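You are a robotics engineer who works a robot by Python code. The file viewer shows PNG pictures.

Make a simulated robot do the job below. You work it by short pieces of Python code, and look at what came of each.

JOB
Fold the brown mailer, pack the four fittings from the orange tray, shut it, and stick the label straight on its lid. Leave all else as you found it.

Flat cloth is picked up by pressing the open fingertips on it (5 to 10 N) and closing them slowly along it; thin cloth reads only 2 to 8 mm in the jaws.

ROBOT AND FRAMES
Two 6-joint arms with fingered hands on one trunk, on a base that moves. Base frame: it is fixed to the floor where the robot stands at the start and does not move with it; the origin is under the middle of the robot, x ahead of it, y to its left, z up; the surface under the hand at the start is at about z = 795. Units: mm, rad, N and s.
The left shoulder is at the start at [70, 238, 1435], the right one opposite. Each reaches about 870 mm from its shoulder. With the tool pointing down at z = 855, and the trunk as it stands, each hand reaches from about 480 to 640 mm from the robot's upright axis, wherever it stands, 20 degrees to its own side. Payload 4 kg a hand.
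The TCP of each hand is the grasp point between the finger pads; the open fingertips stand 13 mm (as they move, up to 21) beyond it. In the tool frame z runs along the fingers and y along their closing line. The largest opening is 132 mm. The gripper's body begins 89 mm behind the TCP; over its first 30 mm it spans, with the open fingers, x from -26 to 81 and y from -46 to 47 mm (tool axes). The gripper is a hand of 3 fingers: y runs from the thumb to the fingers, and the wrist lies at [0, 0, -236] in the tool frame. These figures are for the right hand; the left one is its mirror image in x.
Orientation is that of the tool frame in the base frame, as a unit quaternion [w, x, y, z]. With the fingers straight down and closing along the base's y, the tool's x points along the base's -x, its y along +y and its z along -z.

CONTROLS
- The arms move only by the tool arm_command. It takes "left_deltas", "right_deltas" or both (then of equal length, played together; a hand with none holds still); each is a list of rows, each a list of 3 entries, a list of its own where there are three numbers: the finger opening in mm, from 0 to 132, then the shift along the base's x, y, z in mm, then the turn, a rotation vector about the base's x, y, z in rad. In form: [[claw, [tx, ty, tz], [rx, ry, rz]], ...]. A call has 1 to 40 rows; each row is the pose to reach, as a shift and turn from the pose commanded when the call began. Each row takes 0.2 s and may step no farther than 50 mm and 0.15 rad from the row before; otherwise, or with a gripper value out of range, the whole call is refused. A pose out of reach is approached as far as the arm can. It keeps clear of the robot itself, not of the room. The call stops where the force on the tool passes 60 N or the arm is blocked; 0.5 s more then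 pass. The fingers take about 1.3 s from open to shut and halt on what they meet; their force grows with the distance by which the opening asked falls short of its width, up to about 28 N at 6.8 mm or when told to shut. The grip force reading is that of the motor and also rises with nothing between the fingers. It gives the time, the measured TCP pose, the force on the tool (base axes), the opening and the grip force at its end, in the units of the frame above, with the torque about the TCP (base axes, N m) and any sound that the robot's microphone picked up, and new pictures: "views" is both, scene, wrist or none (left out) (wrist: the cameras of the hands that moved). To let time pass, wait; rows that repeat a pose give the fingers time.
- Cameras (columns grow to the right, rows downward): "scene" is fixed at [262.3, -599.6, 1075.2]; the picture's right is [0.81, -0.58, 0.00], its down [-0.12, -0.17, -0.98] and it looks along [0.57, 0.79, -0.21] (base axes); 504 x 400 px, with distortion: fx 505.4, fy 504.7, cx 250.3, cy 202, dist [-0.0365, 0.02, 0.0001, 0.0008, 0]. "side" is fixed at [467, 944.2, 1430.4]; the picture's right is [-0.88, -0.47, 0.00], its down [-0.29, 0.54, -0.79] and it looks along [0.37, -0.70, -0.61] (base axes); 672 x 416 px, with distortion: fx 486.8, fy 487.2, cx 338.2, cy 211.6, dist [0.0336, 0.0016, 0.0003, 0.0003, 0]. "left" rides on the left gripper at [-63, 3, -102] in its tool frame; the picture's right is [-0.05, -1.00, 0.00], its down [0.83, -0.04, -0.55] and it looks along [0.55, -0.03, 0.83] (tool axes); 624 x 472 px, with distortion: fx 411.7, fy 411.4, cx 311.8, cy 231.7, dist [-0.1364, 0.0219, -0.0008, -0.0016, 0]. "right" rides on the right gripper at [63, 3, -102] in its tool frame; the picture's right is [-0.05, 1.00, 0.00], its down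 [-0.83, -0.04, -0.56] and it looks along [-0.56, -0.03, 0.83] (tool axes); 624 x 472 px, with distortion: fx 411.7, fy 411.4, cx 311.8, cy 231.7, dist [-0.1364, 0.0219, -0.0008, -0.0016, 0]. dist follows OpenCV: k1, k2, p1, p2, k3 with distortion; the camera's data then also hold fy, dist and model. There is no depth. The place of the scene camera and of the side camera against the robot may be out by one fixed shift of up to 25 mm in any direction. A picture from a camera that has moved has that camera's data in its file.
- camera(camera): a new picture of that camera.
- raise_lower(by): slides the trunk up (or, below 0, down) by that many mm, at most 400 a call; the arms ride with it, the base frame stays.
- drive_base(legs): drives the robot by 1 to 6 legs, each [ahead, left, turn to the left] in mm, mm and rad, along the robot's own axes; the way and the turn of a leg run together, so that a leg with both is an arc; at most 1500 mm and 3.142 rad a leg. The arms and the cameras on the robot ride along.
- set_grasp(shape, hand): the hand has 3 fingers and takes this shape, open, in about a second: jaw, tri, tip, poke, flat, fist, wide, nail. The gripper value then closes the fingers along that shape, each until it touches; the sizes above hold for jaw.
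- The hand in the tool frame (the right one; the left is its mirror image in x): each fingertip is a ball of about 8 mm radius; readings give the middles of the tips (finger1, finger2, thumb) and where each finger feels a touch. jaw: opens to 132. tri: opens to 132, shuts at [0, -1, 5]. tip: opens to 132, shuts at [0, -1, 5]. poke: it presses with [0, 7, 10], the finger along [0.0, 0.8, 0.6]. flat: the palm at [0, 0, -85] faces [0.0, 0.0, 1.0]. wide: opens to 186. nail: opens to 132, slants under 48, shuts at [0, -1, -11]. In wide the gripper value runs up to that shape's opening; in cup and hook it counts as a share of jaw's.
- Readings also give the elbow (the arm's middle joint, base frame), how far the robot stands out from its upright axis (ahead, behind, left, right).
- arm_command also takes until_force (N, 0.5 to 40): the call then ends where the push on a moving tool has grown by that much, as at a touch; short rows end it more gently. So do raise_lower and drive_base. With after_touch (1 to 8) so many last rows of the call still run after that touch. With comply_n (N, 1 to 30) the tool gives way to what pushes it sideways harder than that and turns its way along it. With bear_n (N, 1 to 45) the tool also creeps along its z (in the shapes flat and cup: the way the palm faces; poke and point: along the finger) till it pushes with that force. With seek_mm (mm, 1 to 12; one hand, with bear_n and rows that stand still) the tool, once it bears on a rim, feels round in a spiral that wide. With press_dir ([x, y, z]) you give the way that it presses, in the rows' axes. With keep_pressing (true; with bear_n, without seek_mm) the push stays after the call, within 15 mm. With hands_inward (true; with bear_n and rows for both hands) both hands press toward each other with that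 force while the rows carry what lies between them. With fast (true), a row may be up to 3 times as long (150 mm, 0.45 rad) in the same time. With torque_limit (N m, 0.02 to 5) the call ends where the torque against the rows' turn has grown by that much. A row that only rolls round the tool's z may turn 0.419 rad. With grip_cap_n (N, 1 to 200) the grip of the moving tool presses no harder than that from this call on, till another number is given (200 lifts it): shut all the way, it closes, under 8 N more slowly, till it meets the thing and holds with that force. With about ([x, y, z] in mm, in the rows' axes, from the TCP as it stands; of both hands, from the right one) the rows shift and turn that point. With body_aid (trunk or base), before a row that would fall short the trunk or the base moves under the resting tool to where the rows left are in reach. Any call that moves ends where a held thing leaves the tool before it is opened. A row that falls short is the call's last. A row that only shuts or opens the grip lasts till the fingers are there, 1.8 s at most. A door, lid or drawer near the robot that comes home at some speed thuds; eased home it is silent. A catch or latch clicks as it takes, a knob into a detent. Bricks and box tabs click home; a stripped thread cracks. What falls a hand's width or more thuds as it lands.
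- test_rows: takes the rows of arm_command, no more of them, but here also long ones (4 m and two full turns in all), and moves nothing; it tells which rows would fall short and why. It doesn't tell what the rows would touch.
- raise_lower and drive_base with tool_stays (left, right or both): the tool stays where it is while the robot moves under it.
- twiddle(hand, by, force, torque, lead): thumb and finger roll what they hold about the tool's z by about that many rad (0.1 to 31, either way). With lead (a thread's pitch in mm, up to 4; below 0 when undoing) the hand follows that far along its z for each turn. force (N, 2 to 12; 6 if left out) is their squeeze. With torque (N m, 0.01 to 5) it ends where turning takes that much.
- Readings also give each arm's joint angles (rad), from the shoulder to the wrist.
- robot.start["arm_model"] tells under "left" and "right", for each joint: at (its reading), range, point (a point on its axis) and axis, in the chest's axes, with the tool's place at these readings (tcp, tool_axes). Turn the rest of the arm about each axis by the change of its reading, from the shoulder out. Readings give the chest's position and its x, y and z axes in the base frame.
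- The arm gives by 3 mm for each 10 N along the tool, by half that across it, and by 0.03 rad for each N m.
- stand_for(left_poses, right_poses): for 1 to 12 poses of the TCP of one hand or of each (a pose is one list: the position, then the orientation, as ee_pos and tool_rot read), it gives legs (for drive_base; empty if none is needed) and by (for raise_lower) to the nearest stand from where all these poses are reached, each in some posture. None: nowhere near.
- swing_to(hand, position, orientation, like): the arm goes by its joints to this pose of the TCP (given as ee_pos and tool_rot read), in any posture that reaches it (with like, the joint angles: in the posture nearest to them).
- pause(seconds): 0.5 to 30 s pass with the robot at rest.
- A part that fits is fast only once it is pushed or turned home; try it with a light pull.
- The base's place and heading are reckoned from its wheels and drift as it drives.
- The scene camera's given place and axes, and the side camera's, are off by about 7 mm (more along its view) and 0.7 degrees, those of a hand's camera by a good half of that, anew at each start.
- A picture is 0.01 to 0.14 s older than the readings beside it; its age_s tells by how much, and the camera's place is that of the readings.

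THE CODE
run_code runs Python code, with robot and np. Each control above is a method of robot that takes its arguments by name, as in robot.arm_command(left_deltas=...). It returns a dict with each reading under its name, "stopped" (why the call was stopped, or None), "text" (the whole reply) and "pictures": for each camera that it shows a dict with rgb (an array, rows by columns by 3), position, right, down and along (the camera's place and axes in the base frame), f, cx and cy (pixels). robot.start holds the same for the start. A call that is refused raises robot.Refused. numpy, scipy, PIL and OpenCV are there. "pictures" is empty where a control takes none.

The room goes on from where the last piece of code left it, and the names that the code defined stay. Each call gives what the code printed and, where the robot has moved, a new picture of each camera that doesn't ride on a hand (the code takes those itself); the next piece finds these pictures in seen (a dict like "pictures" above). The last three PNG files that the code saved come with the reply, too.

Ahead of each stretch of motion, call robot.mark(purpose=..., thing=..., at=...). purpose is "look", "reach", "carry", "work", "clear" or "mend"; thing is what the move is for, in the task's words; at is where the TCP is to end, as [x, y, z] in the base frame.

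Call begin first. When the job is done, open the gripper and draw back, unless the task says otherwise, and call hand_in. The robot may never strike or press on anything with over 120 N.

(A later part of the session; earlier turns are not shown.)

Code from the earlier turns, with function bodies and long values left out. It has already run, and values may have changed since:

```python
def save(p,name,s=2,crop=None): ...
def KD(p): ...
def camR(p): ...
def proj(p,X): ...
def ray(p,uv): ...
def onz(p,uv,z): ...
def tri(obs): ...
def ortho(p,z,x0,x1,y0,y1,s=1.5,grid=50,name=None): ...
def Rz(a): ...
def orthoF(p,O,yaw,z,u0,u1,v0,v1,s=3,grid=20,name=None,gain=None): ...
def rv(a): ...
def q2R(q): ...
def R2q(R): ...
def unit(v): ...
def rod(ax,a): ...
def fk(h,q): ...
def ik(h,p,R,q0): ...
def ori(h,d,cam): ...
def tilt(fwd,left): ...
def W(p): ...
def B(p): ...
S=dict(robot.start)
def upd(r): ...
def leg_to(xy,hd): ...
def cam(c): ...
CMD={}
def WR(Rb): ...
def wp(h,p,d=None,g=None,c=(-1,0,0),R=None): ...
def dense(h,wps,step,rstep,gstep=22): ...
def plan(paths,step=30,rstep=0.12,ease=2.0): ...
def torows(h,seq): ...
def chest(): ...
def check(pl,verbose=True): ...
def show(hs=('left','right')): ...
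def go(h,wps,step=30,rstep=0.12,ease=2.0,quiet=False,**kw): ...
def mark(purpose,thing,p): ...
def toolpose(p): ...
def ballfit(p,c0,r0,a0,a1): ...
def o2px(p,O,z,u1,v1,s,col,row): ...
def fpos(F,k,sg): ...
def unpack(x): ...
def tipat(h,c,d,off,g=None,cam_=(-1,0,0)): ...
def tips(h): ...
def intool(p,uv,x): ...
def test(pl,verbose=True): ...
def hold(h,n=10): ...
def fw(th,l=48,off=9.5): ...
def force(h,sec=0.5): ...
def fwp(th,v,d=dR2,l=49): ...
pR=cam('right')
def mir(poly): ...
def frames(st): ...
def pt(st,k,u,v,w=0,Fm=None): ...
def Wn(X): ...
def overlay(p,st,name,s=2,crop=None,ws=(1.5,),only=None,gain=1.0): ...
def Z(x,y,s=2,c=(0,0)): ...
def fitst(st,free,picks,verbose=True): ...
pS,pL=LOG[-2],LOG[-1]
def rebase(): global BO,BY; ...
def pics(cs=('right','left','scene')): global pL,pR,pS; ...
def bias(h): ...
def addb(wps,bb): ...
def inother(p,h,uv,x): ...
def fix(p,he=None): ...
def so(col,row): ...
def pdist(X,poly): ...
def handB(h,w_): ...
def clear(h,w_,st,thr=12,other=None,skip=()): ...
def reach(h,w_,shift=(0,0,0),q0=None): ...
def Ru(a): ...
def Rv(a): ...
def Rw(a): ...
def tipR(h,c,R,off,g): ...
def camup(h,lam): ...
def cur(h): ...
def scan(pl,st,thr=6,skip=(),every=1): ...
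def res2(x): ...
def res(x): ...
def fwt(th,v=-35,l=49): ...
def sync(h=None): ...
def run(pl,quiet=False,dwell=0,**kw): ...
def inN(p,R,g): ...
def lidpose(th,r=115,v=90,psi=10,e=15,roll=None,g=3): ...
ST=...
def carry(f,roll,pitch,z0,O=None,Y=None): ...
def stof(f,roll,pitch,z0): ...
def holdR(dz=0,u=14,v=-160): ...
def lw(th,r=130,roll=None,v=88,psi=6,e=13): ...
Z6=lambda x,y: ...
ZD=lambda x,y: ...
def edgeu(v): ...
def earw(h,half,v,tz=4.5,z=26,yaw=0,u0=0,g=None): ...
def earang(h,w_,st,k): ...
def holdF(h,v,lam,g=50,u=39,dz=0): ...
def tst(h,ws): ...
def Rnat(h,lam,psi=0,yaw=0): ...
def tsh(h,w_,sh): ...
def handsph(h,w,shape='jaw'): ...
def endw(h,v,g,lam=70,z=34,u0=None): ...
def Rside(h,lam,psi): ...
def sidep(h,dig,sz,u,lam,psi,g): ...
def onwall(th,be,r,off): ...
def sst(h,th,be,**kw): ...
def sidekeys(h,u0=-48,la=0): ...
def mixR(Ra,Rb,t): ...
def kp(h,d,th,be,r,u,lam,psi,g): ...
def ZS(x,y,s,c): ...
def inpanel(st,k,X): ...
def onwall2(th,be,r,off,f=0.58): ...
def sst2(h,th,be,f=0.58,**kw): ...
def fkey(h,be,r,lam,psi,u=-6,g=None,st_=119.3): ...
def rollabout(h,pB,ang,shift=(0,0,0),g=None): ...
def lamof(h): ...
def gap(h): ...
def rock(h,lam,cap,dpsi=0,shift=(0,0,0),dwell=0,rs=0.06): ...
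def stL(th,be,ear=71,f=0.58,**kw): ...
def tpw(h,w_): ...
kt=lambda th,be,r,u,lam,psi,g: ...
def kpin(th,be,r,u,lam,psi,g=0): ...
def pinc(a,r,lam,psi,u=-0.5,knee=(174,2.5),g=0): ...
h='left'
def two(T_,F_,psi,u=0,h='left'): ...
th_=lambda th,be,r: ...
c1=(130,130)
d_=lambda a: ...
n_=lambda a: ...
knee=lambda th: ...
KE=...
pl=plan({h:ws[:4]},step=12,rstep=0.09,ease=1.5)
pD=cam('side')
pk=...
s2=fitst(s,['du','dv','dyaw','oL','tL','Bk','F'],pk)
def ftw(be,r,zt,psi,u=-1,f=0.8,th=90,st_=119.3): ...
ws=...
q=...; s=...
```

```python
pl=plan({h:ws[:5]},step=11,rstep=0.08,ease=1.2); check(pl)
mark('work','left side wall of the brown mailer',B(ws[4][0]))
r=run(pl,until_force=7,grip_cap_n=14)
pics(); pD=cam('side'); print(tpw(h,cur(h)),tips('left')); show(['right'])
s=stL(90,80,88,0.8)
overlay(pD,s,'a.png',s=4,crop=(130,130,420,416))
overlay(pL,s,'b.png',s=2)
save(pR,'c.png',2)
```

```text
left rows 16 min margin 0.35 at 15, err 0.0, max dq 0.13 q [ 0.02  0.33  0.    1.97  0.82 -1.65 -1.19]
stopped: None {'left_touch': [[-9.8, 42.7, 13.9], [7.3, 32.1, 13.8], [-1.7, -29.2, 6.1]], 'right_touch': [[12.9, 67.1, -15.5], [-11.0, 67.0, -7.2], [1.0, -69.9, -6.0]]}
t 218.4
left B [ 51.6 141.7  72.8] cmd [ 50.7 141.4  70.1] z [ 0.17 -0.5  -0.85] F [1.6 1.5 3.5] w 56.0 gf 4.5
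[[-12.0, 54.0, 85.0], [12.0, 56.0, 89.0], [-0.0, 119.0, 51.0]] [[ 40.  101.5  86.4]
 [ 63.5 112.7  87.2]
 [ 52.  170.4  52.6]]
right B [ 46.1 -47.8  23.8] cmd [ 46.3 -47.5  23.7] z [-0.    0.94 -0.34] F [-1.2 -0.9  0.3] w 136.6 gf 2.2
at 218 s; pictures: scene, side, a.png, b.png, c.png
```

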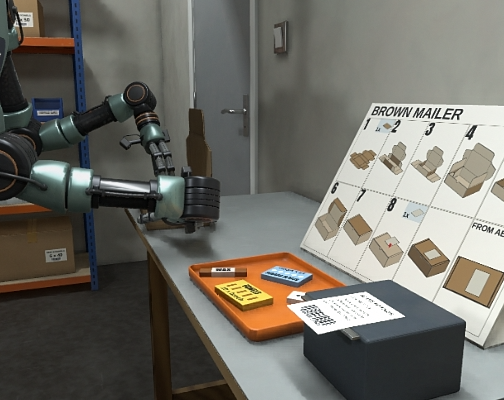

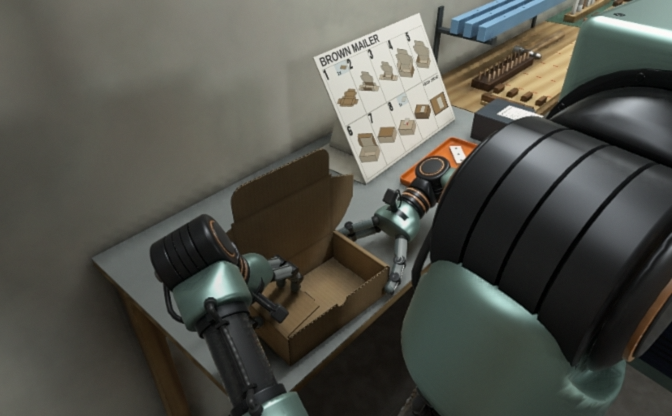

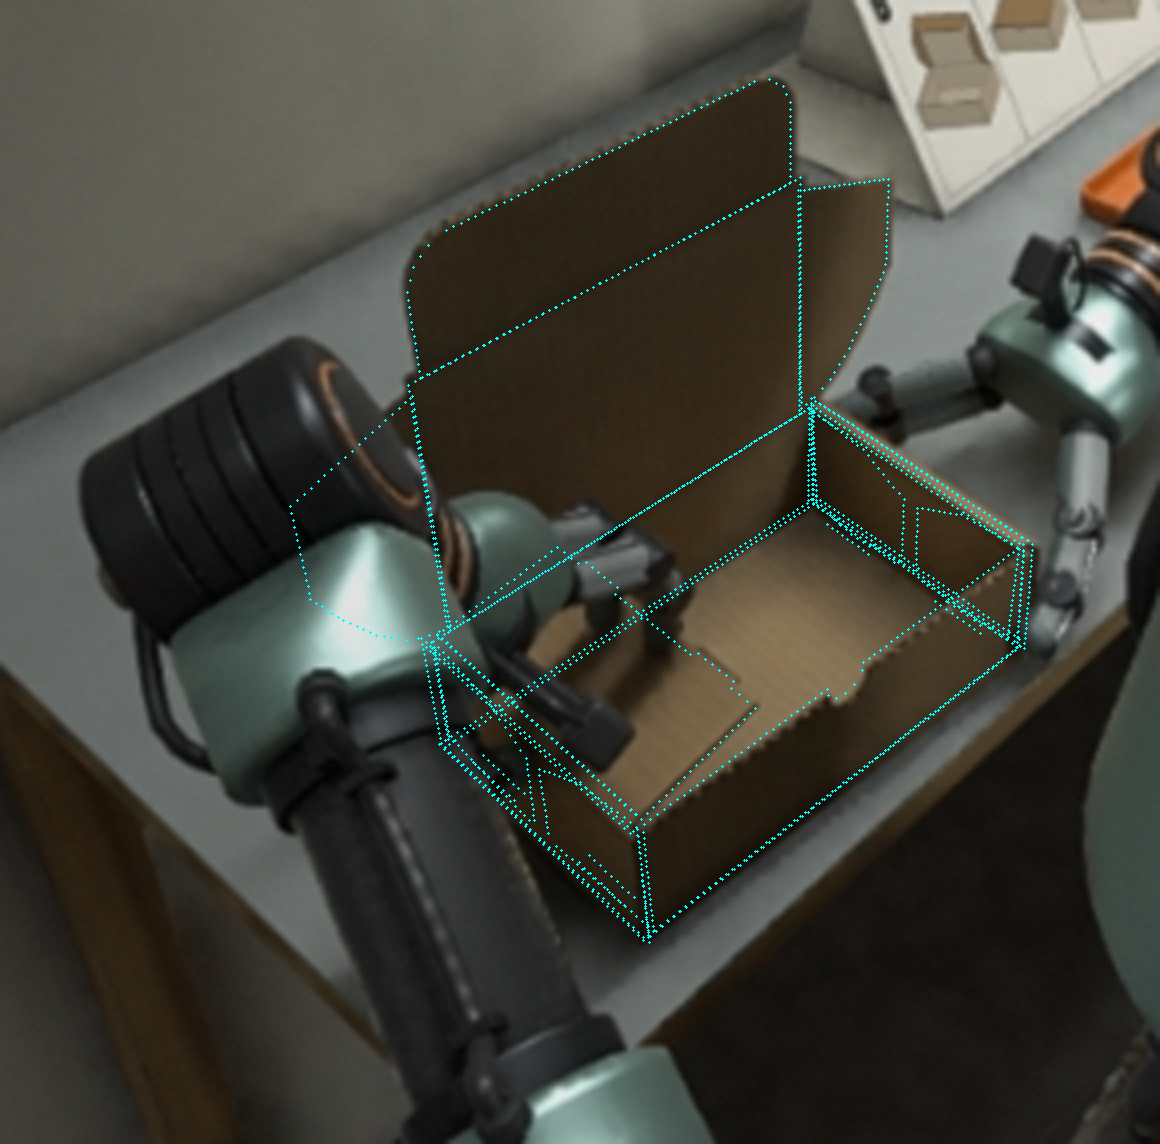

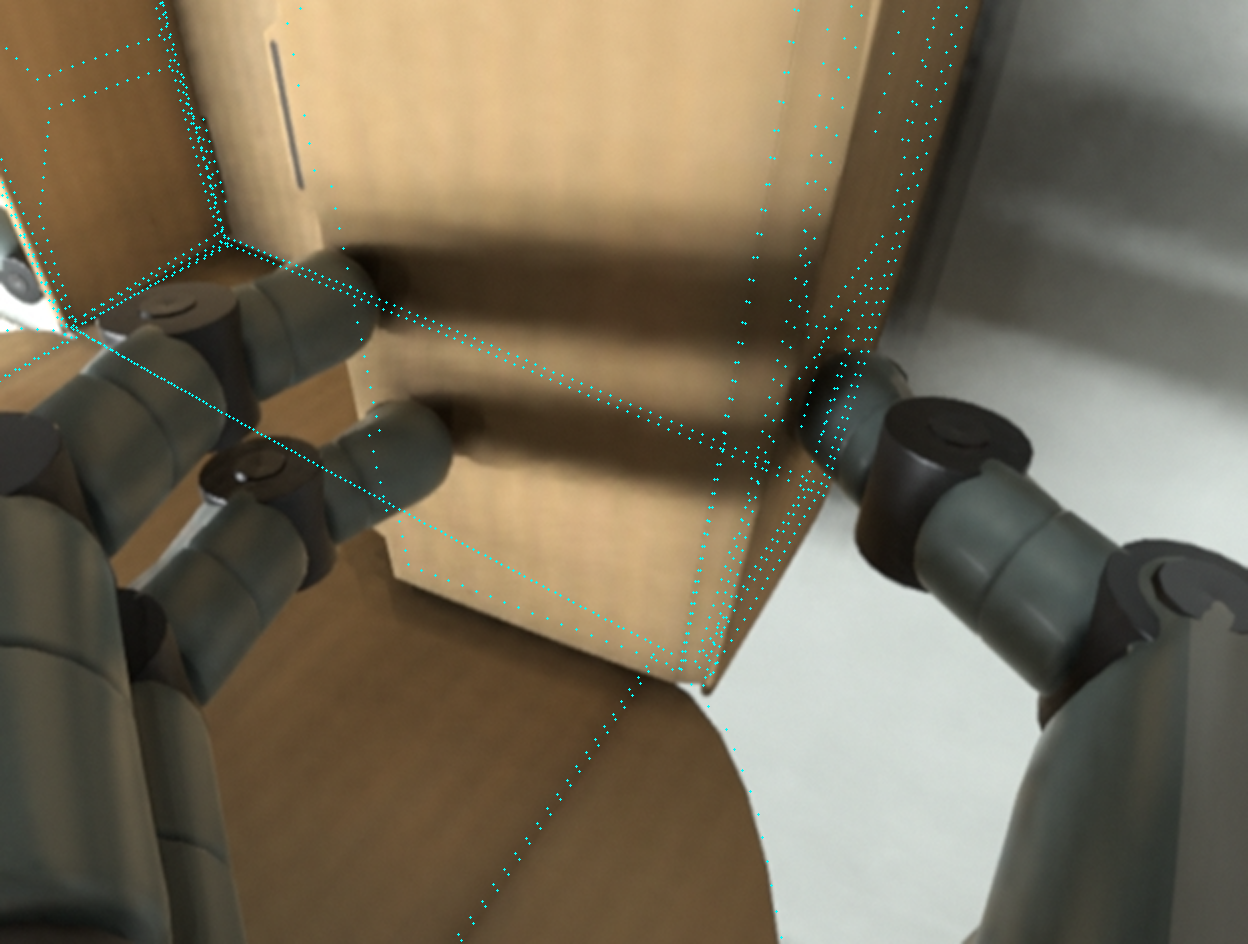

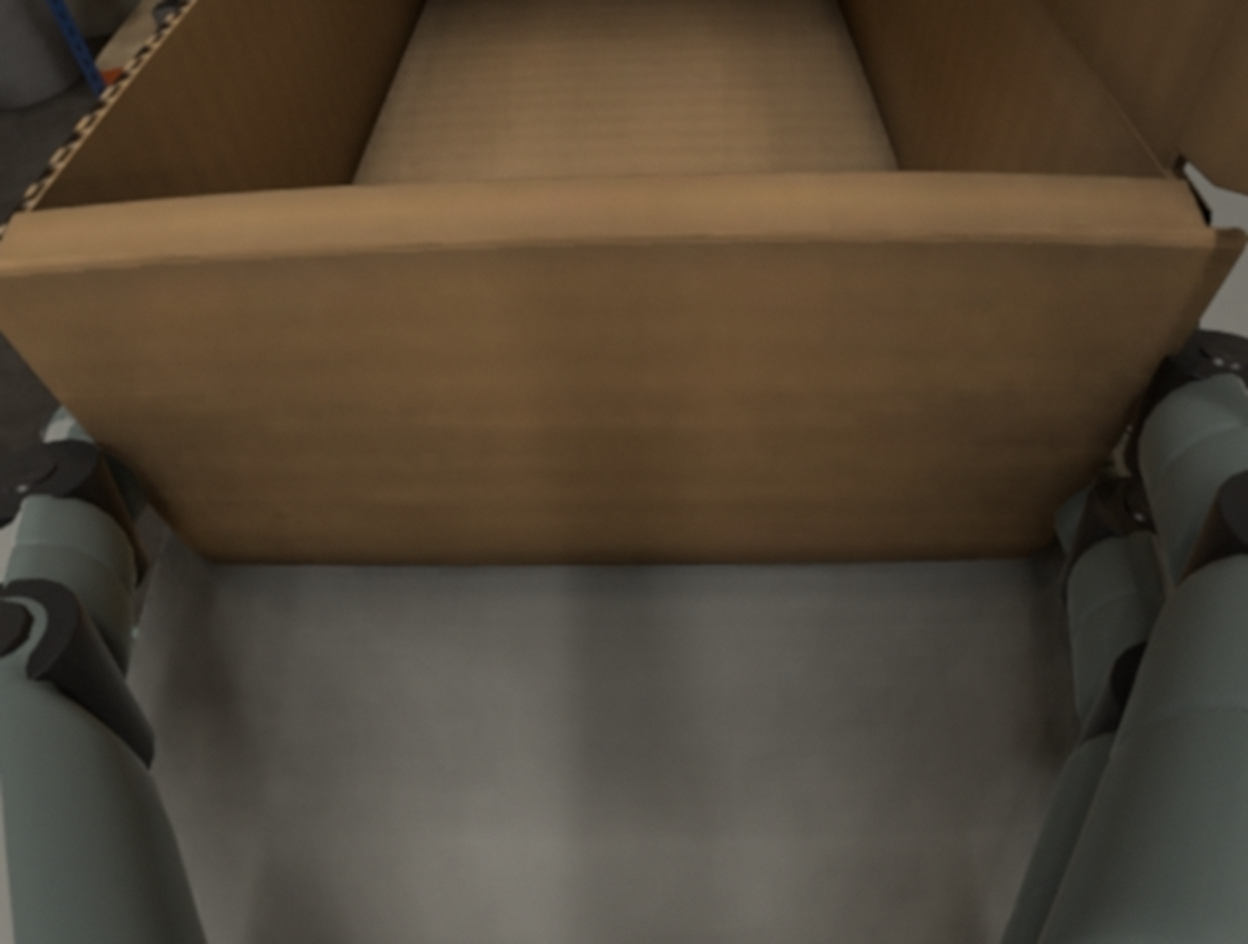

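```python
ST.update(du=49.3,dv=51.6,dyaw=-1.6)
ws=[ftw(100,53,44,9.5,0,f=0.7),ftw(120,48,38,9,0,f=0.65),ftw(140,43,35,9,0,f=0.6),ftw(158,40,34,9,0,f=0.57)]
q=None
for w_,b in zip(ws,[100,120,140,158]):
    q,er,m=reach(h,w_,q0=q); s=stL(90,b,90,0.6)
    print(tpw(h,w_),'g',round(w_[2]),q[1],q[5],tst(h,[w_])[:80],clear(h,w_,s,3,cur('right')))
pl=plan({h:ws},step=8,rstep=0.06,ease=1.0); check(pl)
mark('work','inner left wall of the brown mailer',B(ws[-1][0]))
r=run(pl,until_force=9,grip_cap_n=14)
pics(); pD=cam('side'); print(tpw(h,cur(h)),tips('left'),gap(h)); show(['right'])
s=stL(90,158,90,0.57)
overlay(pD,s,'a.png',s=4,crop=(130,130,420,416))
overlay(pL,s,'b.png',s=2,ws=(-1.5,))
```

```text
[[-12.0, 54.0, 65.0], [12.0, 56.0, 69.0], [0.0, 119.0, 44.0]] g 51 0.16 -1.8 ok {'eBL': (3, 'th_0tip'), 'oL': (-1, 'th_0tip'), 'iL': (-3, 'f1_0tip')}
[[-12.0, 61.0, 51.0], [12.0, 62.0, 54.0], [0.0, 119.0, 38.0]] g 42 0.08 -1.84 ok {'eBL': (3, 'th_0tip'), 'oL': (-1, 'th_0tip'), 'iL': (-2, 'f1_0tip')}
[[-12.0, 71.0, 41.0], [12.0, 72.0, 44.0], [-0.0, 119.0, 35.0]] g 31 0.01 -1.86 ok {'eBL': (3, 'th_0tip'), 'oL': (-1, 'th_0tip'), 'iL': (-1, 'f1_0tip')}
[[-12.0, 81.0, 34.0], [12.0, 81.0, 38.0], [0.0, 119.0, 34.0]] g 21 -0.06 -1.87 ok {'eBL': (3, 'th_0tip'), 'oL': (-1, 'th_0tip'), 'iL': (-1, 'f1_0tip')}
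left rows 9 min margin 0.14 at 8, err 0.0, max dq 0.10 q [ 0.07 -0.06  0.    1.96  0.01 -1.87 -1.49]
stopped: None {'left_touch': [None, [10.8, 17.7, 7.5], [-0.3, -13.9, 4.1]], 'right_touch': [[13.4, 66.6, -14.7], [-11.2, 68.0, -6.1], [-0.2, -69.6, -4.5]]}
t 220.8
left B [ 50.7 151.8  39.2] cmd [ 51.5 151.6  39.3] z [ 0.14 -0.09 -0.99] F [ 0.1 -0.6  2.6] w 33.2 gf 5.3
[[-13.0, 75.0, 35.0], [11.0, 75.0, 38.0], [-1.0, 126.0, 33.0]] [[ 38.9 124.3  35.1]
 [ 62.1 127.8  37.8]
 [ 51.1 173.5  34.1]] (np.float64(47.4), np.float64(2.4))
right B [ 46.3 -48.   23.9] cmd [ 46.3 -48.   23.9] z [ 0.    0.94 -0.34] F [ 0.3 -0.4  0.3] w 134.8 gf 6.4
at 221 s; pictures: scene, side, a.png, b.png
```

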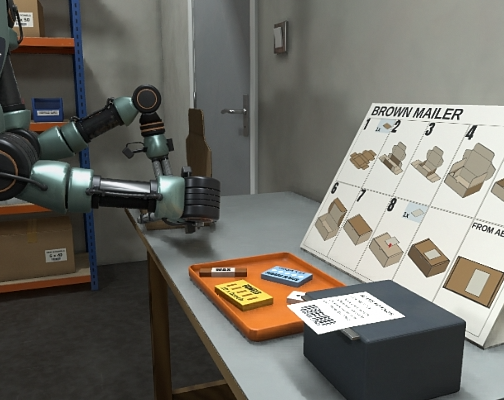

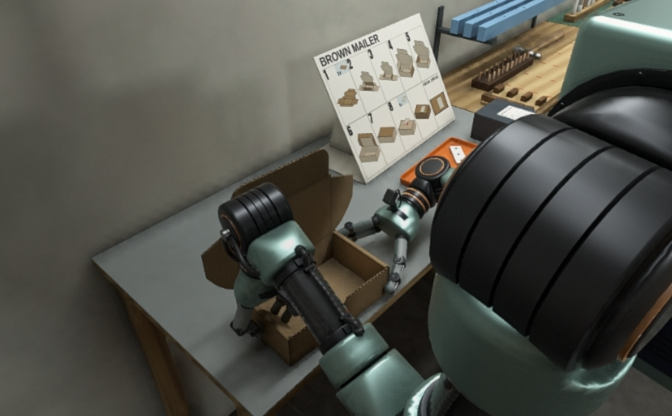

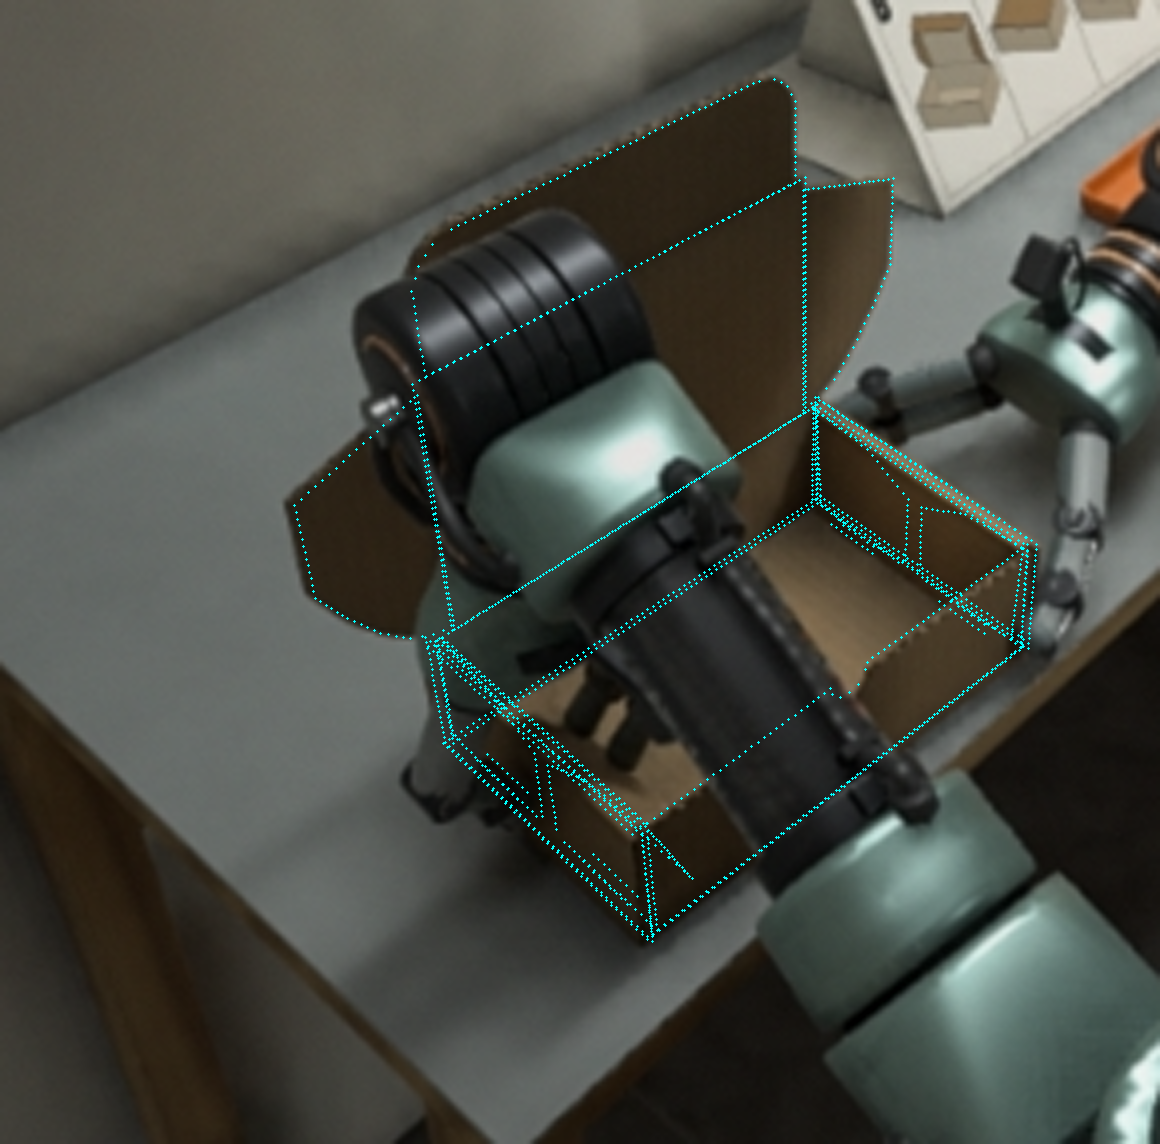

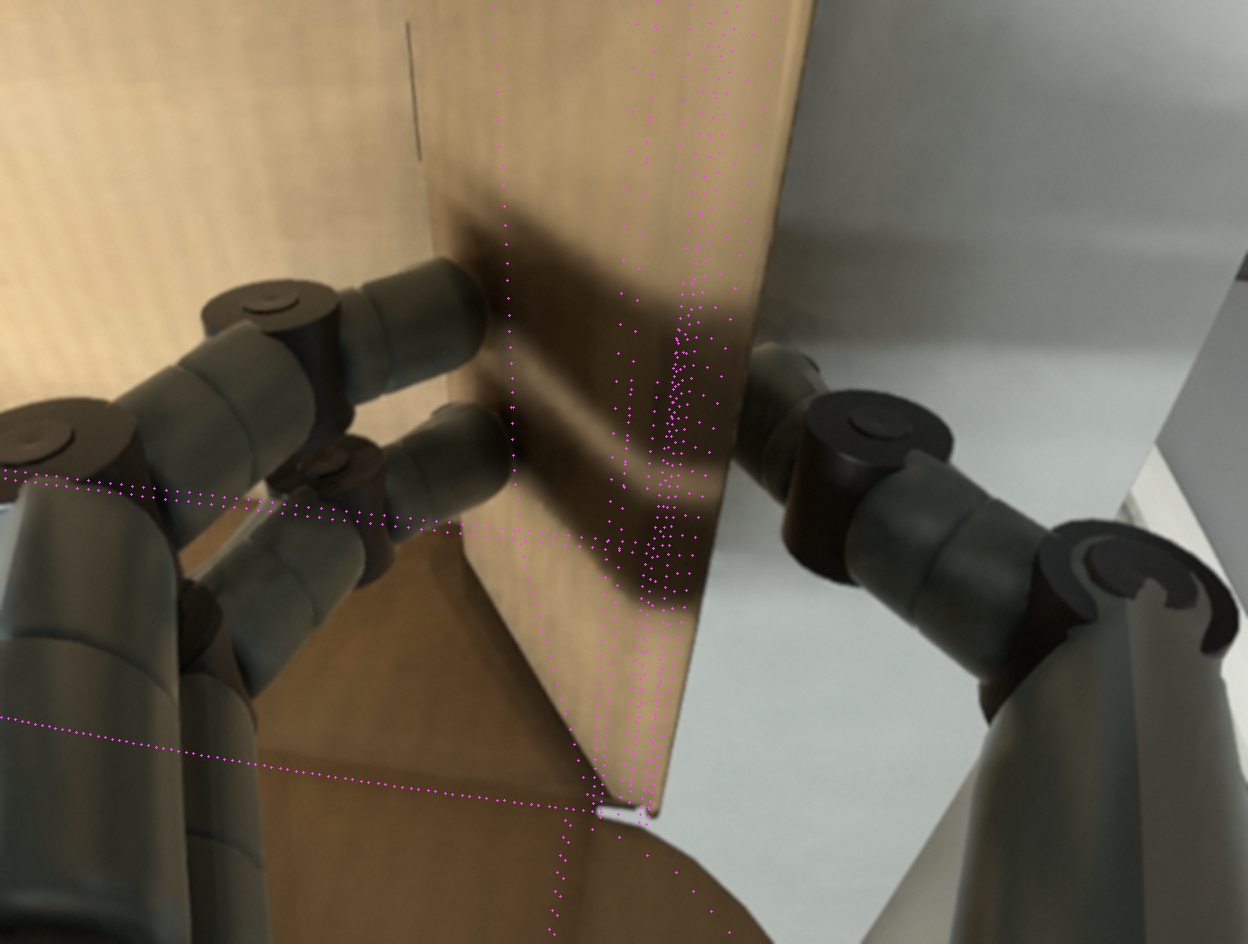

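```python
a=np.asarray(pL['rgb']).astype(float); a=np.clip((a-90)*2.6,0,255)
save(a,'a.png',5,crop=(280,0,430,130)); save(np.clip(np.asarray(pL['rgb'])*1.3,0,255),'b.png',8,crop=(270,330,380,430))
pk=[(pD,'F',(-128.8,105.5,0),ZS(643,828,4,c1)),(pD,'oR',(-67.7,-172.2,0),ZS(1037,543,4,c1)),(pD,'wL',(232.8,150.8,0),ZS(286,500,4,c1)),(pD,'oL',(-67.7,172.2,0),ZS(632,838,4,c1)),
(pL,'iL',(60.6,239,-1.5),Z(466,555)),(pL,'iL',((-60.6,239,-1.5),(60,239,-1.5)),Z(436,240)),(pL,'iL',((63.6,178.8,-1.5),(60.6,239,-1.5)),Z(606,790)),
(pL,'oL',((-60,172.2,-1.5),(60,172.2,-1.5)),Z(813,5)),(pL,'oL',(67.7,172.2,-1.5),Z(659,816)),(pL,'Bk',(128.8,97.5,1.5),Z(598,808)),
(pL,'floor',((65,0,1.5),(65,80,1.5)),Z(400,531))]
s2=fitst(stL(87,146,90,0.65),['du','dv','dyaw','oL','tL','iL'],pk)
overlay(pL,s2,'c.png',s=2,ws=(-1.5,),only=('oL','tL','iL'))
```

```text
{'du': 49.9, 'dv': 55.8, 'dyaw': -1.7, 'oL': 91.7, 'tL': 116.7, 'iL': 25.1} res [-2.6  2.1 -1.4  1.  -1.3  1.8  0.   0.5  1.3  1.  -0.4 -0.3 -0.2 -0.3
  5.5 -0.9 -1.2  3.3]
at 221 s; pictures: a.png, b.png, c.png
```

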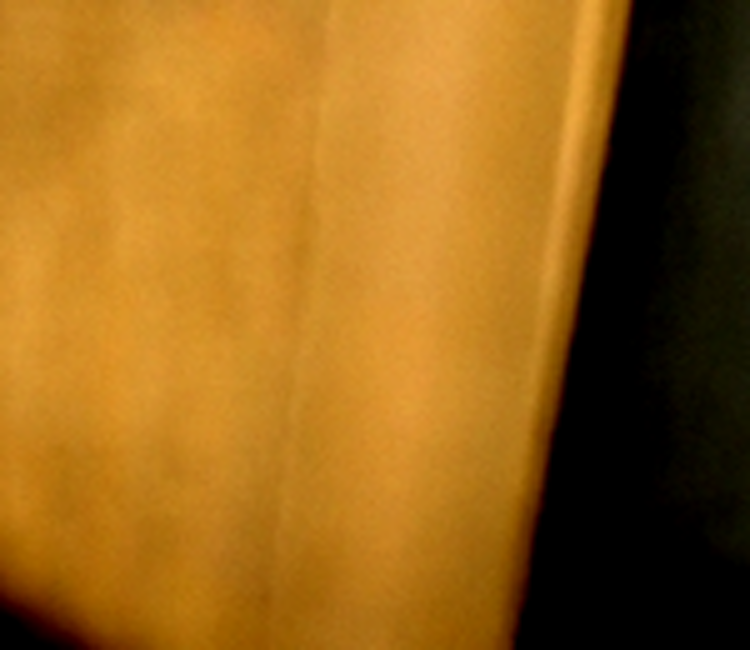

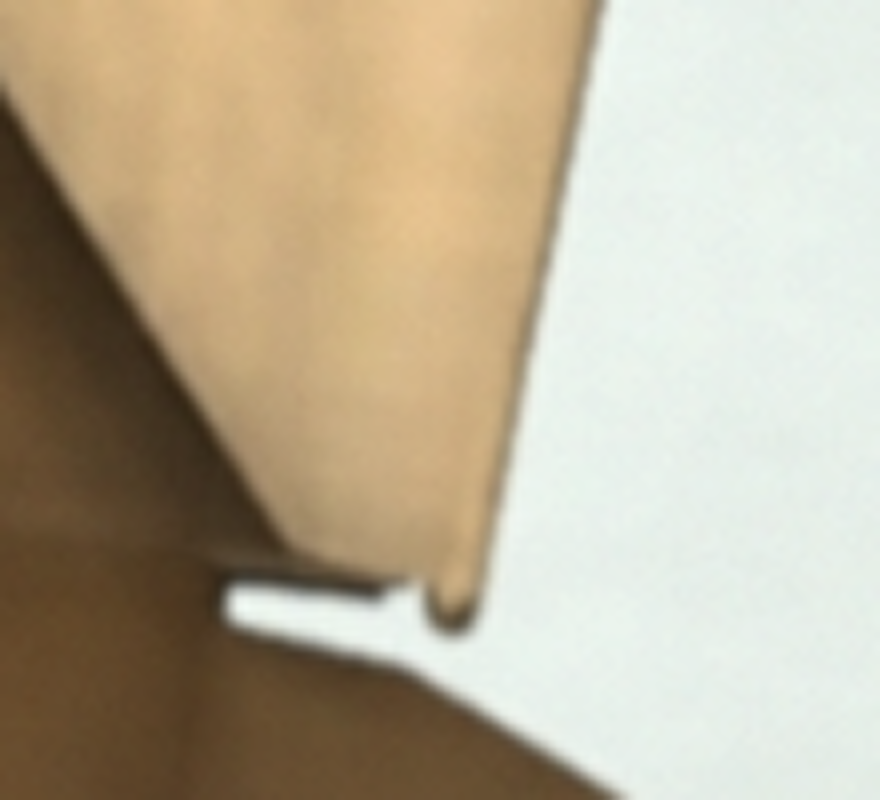

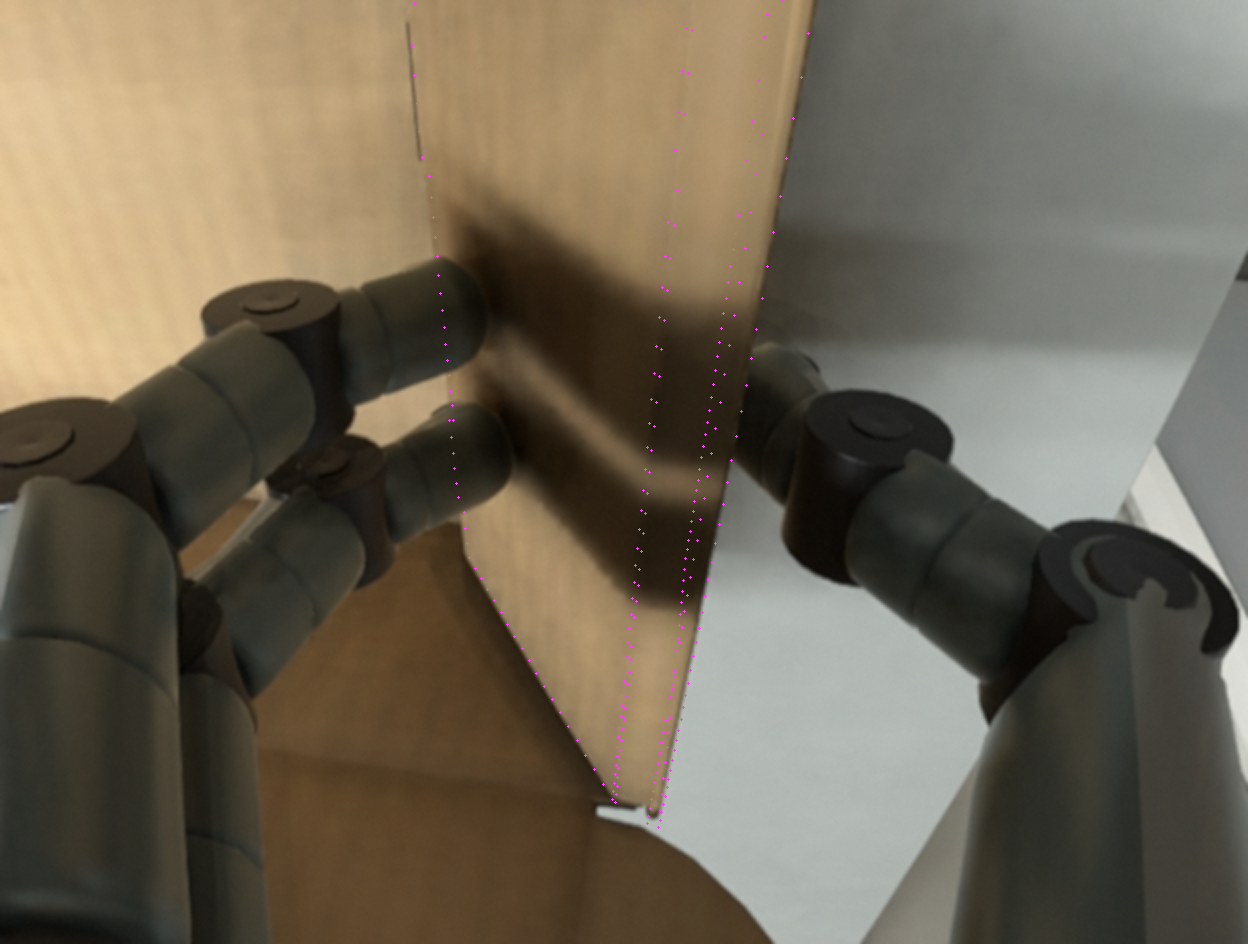

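```python
ST.update(du=49.8,dv=53.8,dyaw=-1.7)
def pinw(s_,z,lam,psi,u=0,g=0): return tipR('left',Rw(ST['dyaw'])@np.array([u,s_,z])+[ST['du'],ST['dv'],0],Rside('left',lam,psi),(0,0,4.2),g)
ws=[pinw(100,34,1,9,g=0),pinw(101,34,1,9),pinw(104,38,14,8),pinw(106,42,27,7)]
print([tst(h,[w_])[:30] for w_ in ws])
pl=plan({h:ws},step=[3,1,4,4],rstep=0.06,ease=0.5); check(pl); print([round(w_[2]) for w_ in pl[h]])
mark('work','inner left wall of the brown mailer',B(ws[-1][0]))
r=run(pl,dwell=1,grip_cap_n=28); print(r.get('heard'))
pics(); pD=cam('side'); print(tips('left'),gap(h),lamof(h)); show(['right'])
s=stL(90,180,90,0.5)
overlay(pD,s,'a.png',s=4,crop=(130,130,420,416))
overlay(pL,s,'b.png',s=2,ws=(-1.5,),only=('oL','tL','iL','floor'))
```

```text
['ok', 'ok', 'ok', 'ok']
left rows 11 min margin 0.14 at 3, err 0.0, max dq 0.12 q [ 0.04  0.34  0.    1.89  0.8  -1.68 -1.26]
[4, 0, 0, 0, 0, 0, 0, 0, 0, 0, 0]
stopped: None {'left_touch': [[-11.2, 7.9, 0.4], [11.9, 9.4, 2.3], [-0.5, -3.6, 2.7]], 'right_touch': [[12.9, 66.6, -15.8], [-11.2, 67.3, -6.2], [0.6, -68.5, -5.7]]}
t 224.7
left B [ 52.8 163.4  43. ] cmd [ 52.5 161.7  45.7] z [ 0.11 -0.45 -0.89] F [-0.5  2.5  0.6] w 14.4 gf 28.0
None
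[[ 41.  149.2  43.9]
 [ 65.4 150.2  46. ]
 [ 53.6 171.1  39.1]] (np.float64(21.4), np.float64(5.9)) (np.float64(26.706284146538515), np.float64(6.980597102653648))
right B [ 47.3 -47.9  24.7] cmd [ 47.2 -47.1  24.5] z [-0.    0.94 -0.34] F [ 0.6 -2.6  0.5] w 134.8 gf 5.7
at 225 s; pictures: scene, side, a.png, b.png
```

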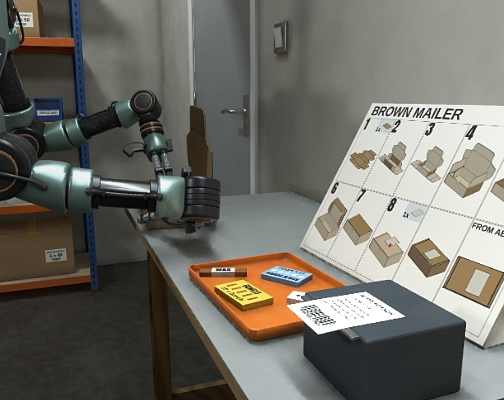

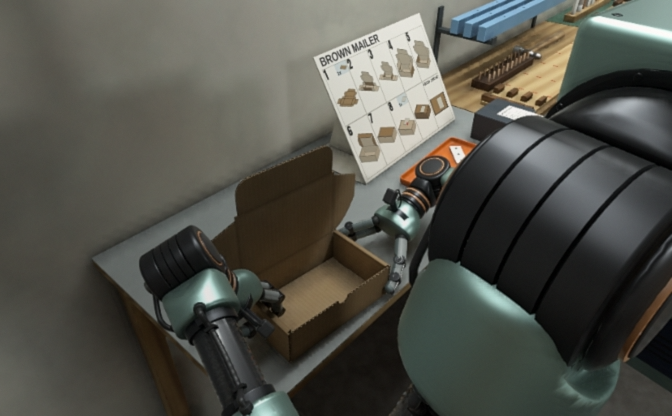

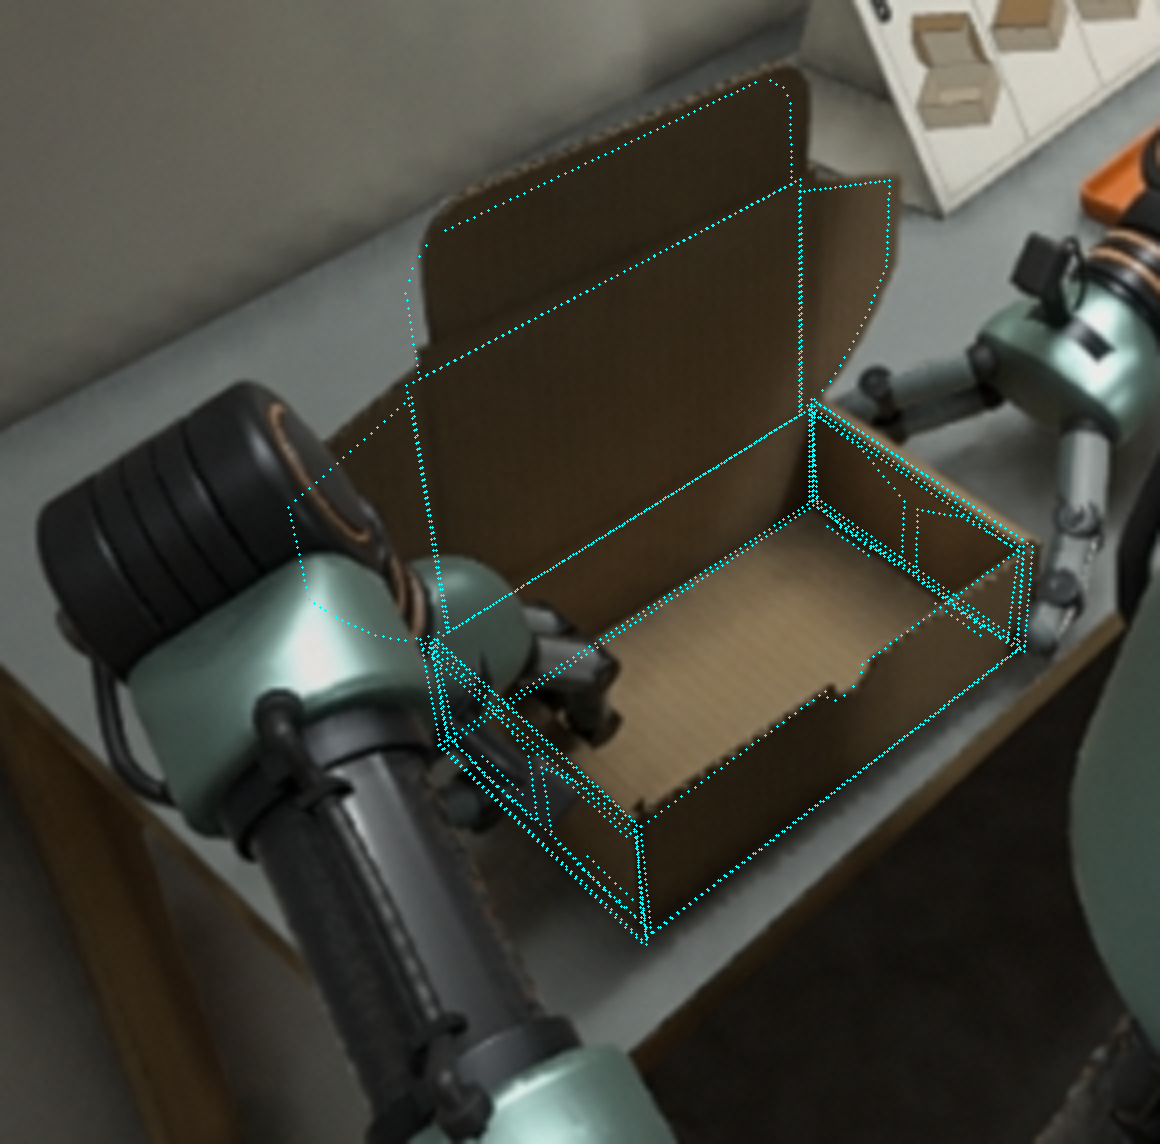

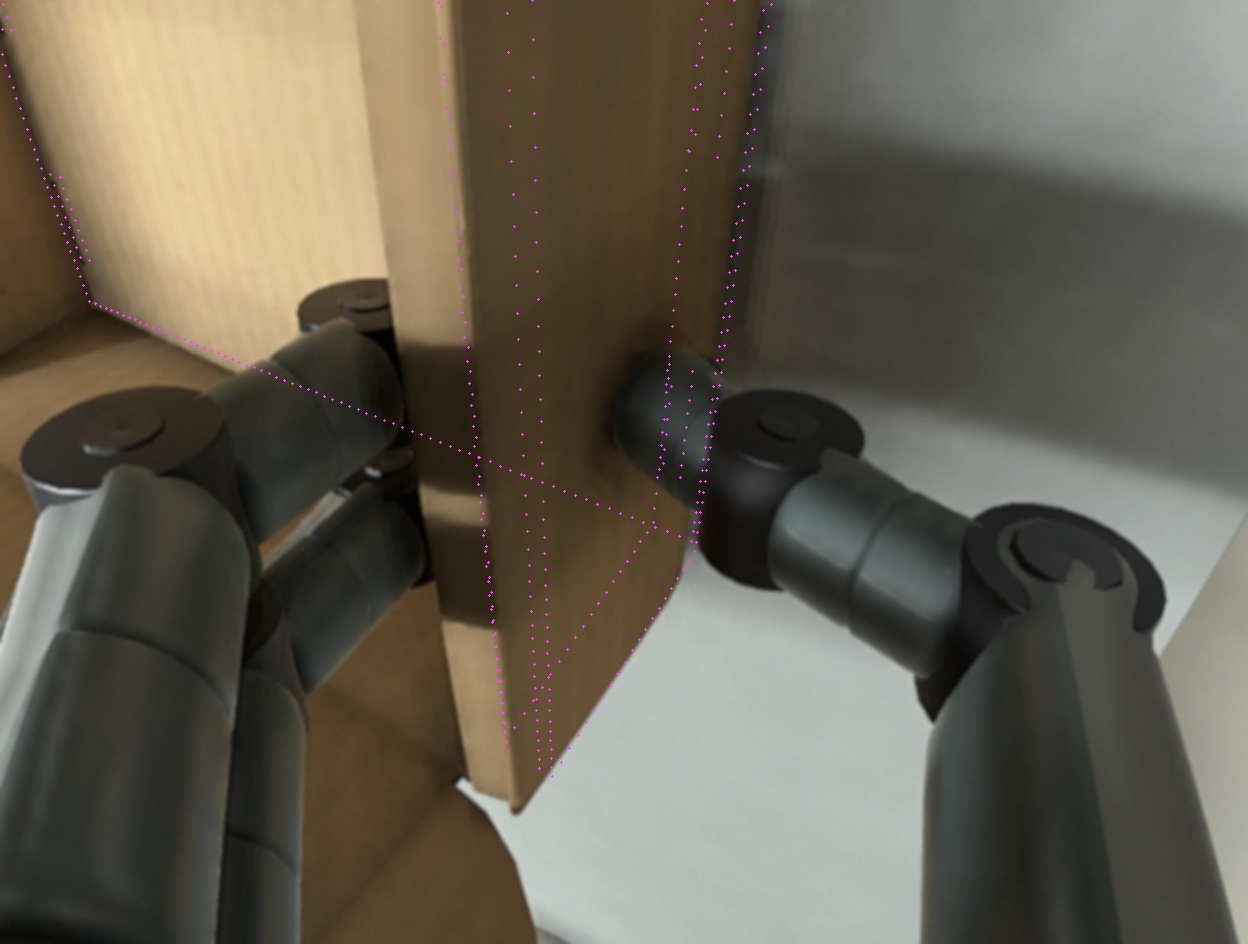

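```python
s=stL(90,180,90,0.5); s.update(roll=2.2,dz=4.2)
overlay(pR,s,'a.png',s=2,ws=(-1.5,),only=('iL','floor'),gain=1.5)
print(proj(fix(pR),Wn(pt(s,'floor',0,100,1.5))))
for i in (107,108,109): pass
print(S['left_moment'],S['left_fingertips'])
```

```text
[311.42487677 -18.38139882]
[0.22, -0.11, -0.12] [[-12.0, 13.4, 4.3], [12.5, 12.8, 4.6], [0.5, -8.6, 0.1]]
at 225 s; pictures: a.png
```

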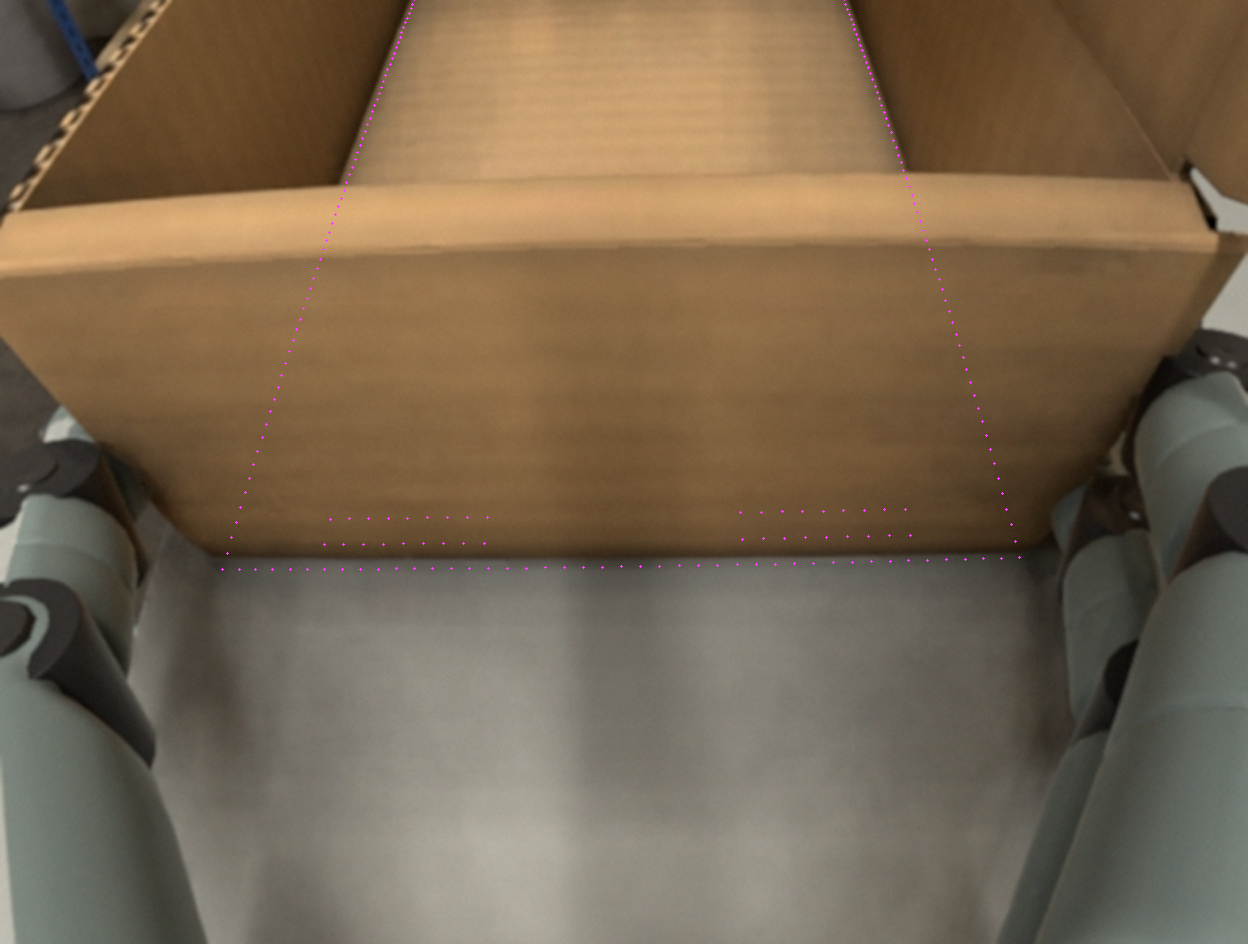

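```python
mark('work','inner left wall of the brown mailer',B(CMD['left'][0])+[0,0,-8])
r=rock('left',15,28,shift=(0,0.3,-8.5),dwell=1); print(r.get('heard'))
pics(); pD=cam('side'); print(tips('left'),gap(h)); show(['right'])
s=stL(90,180,90,0.5)
overlay(pD,s,'a.png',s=4,crop=(130,130,420,416))
overlay(pL,s,'b.png',s=2,ws=(-1.5,),only=('oL','tL','iL','floor'))
```

```text
stopped: None {'left_touch': [[-11.2, 5.9, 0.9], [11.9, 7.1, 2.9], [0.3, -3.8, 3.4]], 'right_touch': [[12.8, 67.2, -15.0], [-10.6, 67.0, -5.8], [0.3, -69.2, -4.8]]}
lam [15.4  7.4] gap (np.float64(20.2), np.float64(2.8)) w 13.4 F [-0.1  2.6  0.3] M [ 0.05 -0.04 -0.08] [ 53.7 171.2  33.7]
None
[[ 40.8 151.1  35.5]
 [ 64.5 150.8  37.5]
 [ 53.7 171.2  33.7]] (np.float64(20.2), np.float64(2.8))
right B [ 47.3 -47.5  24.6] cmd [ 47.1 -46.9  24.4] z [ 0.    0.94 -0.34] F [ 1.  -2.2  0.3] w 134.8 gf 5.7
at 226 s; pictures: scene, side, a.png, b.png
```

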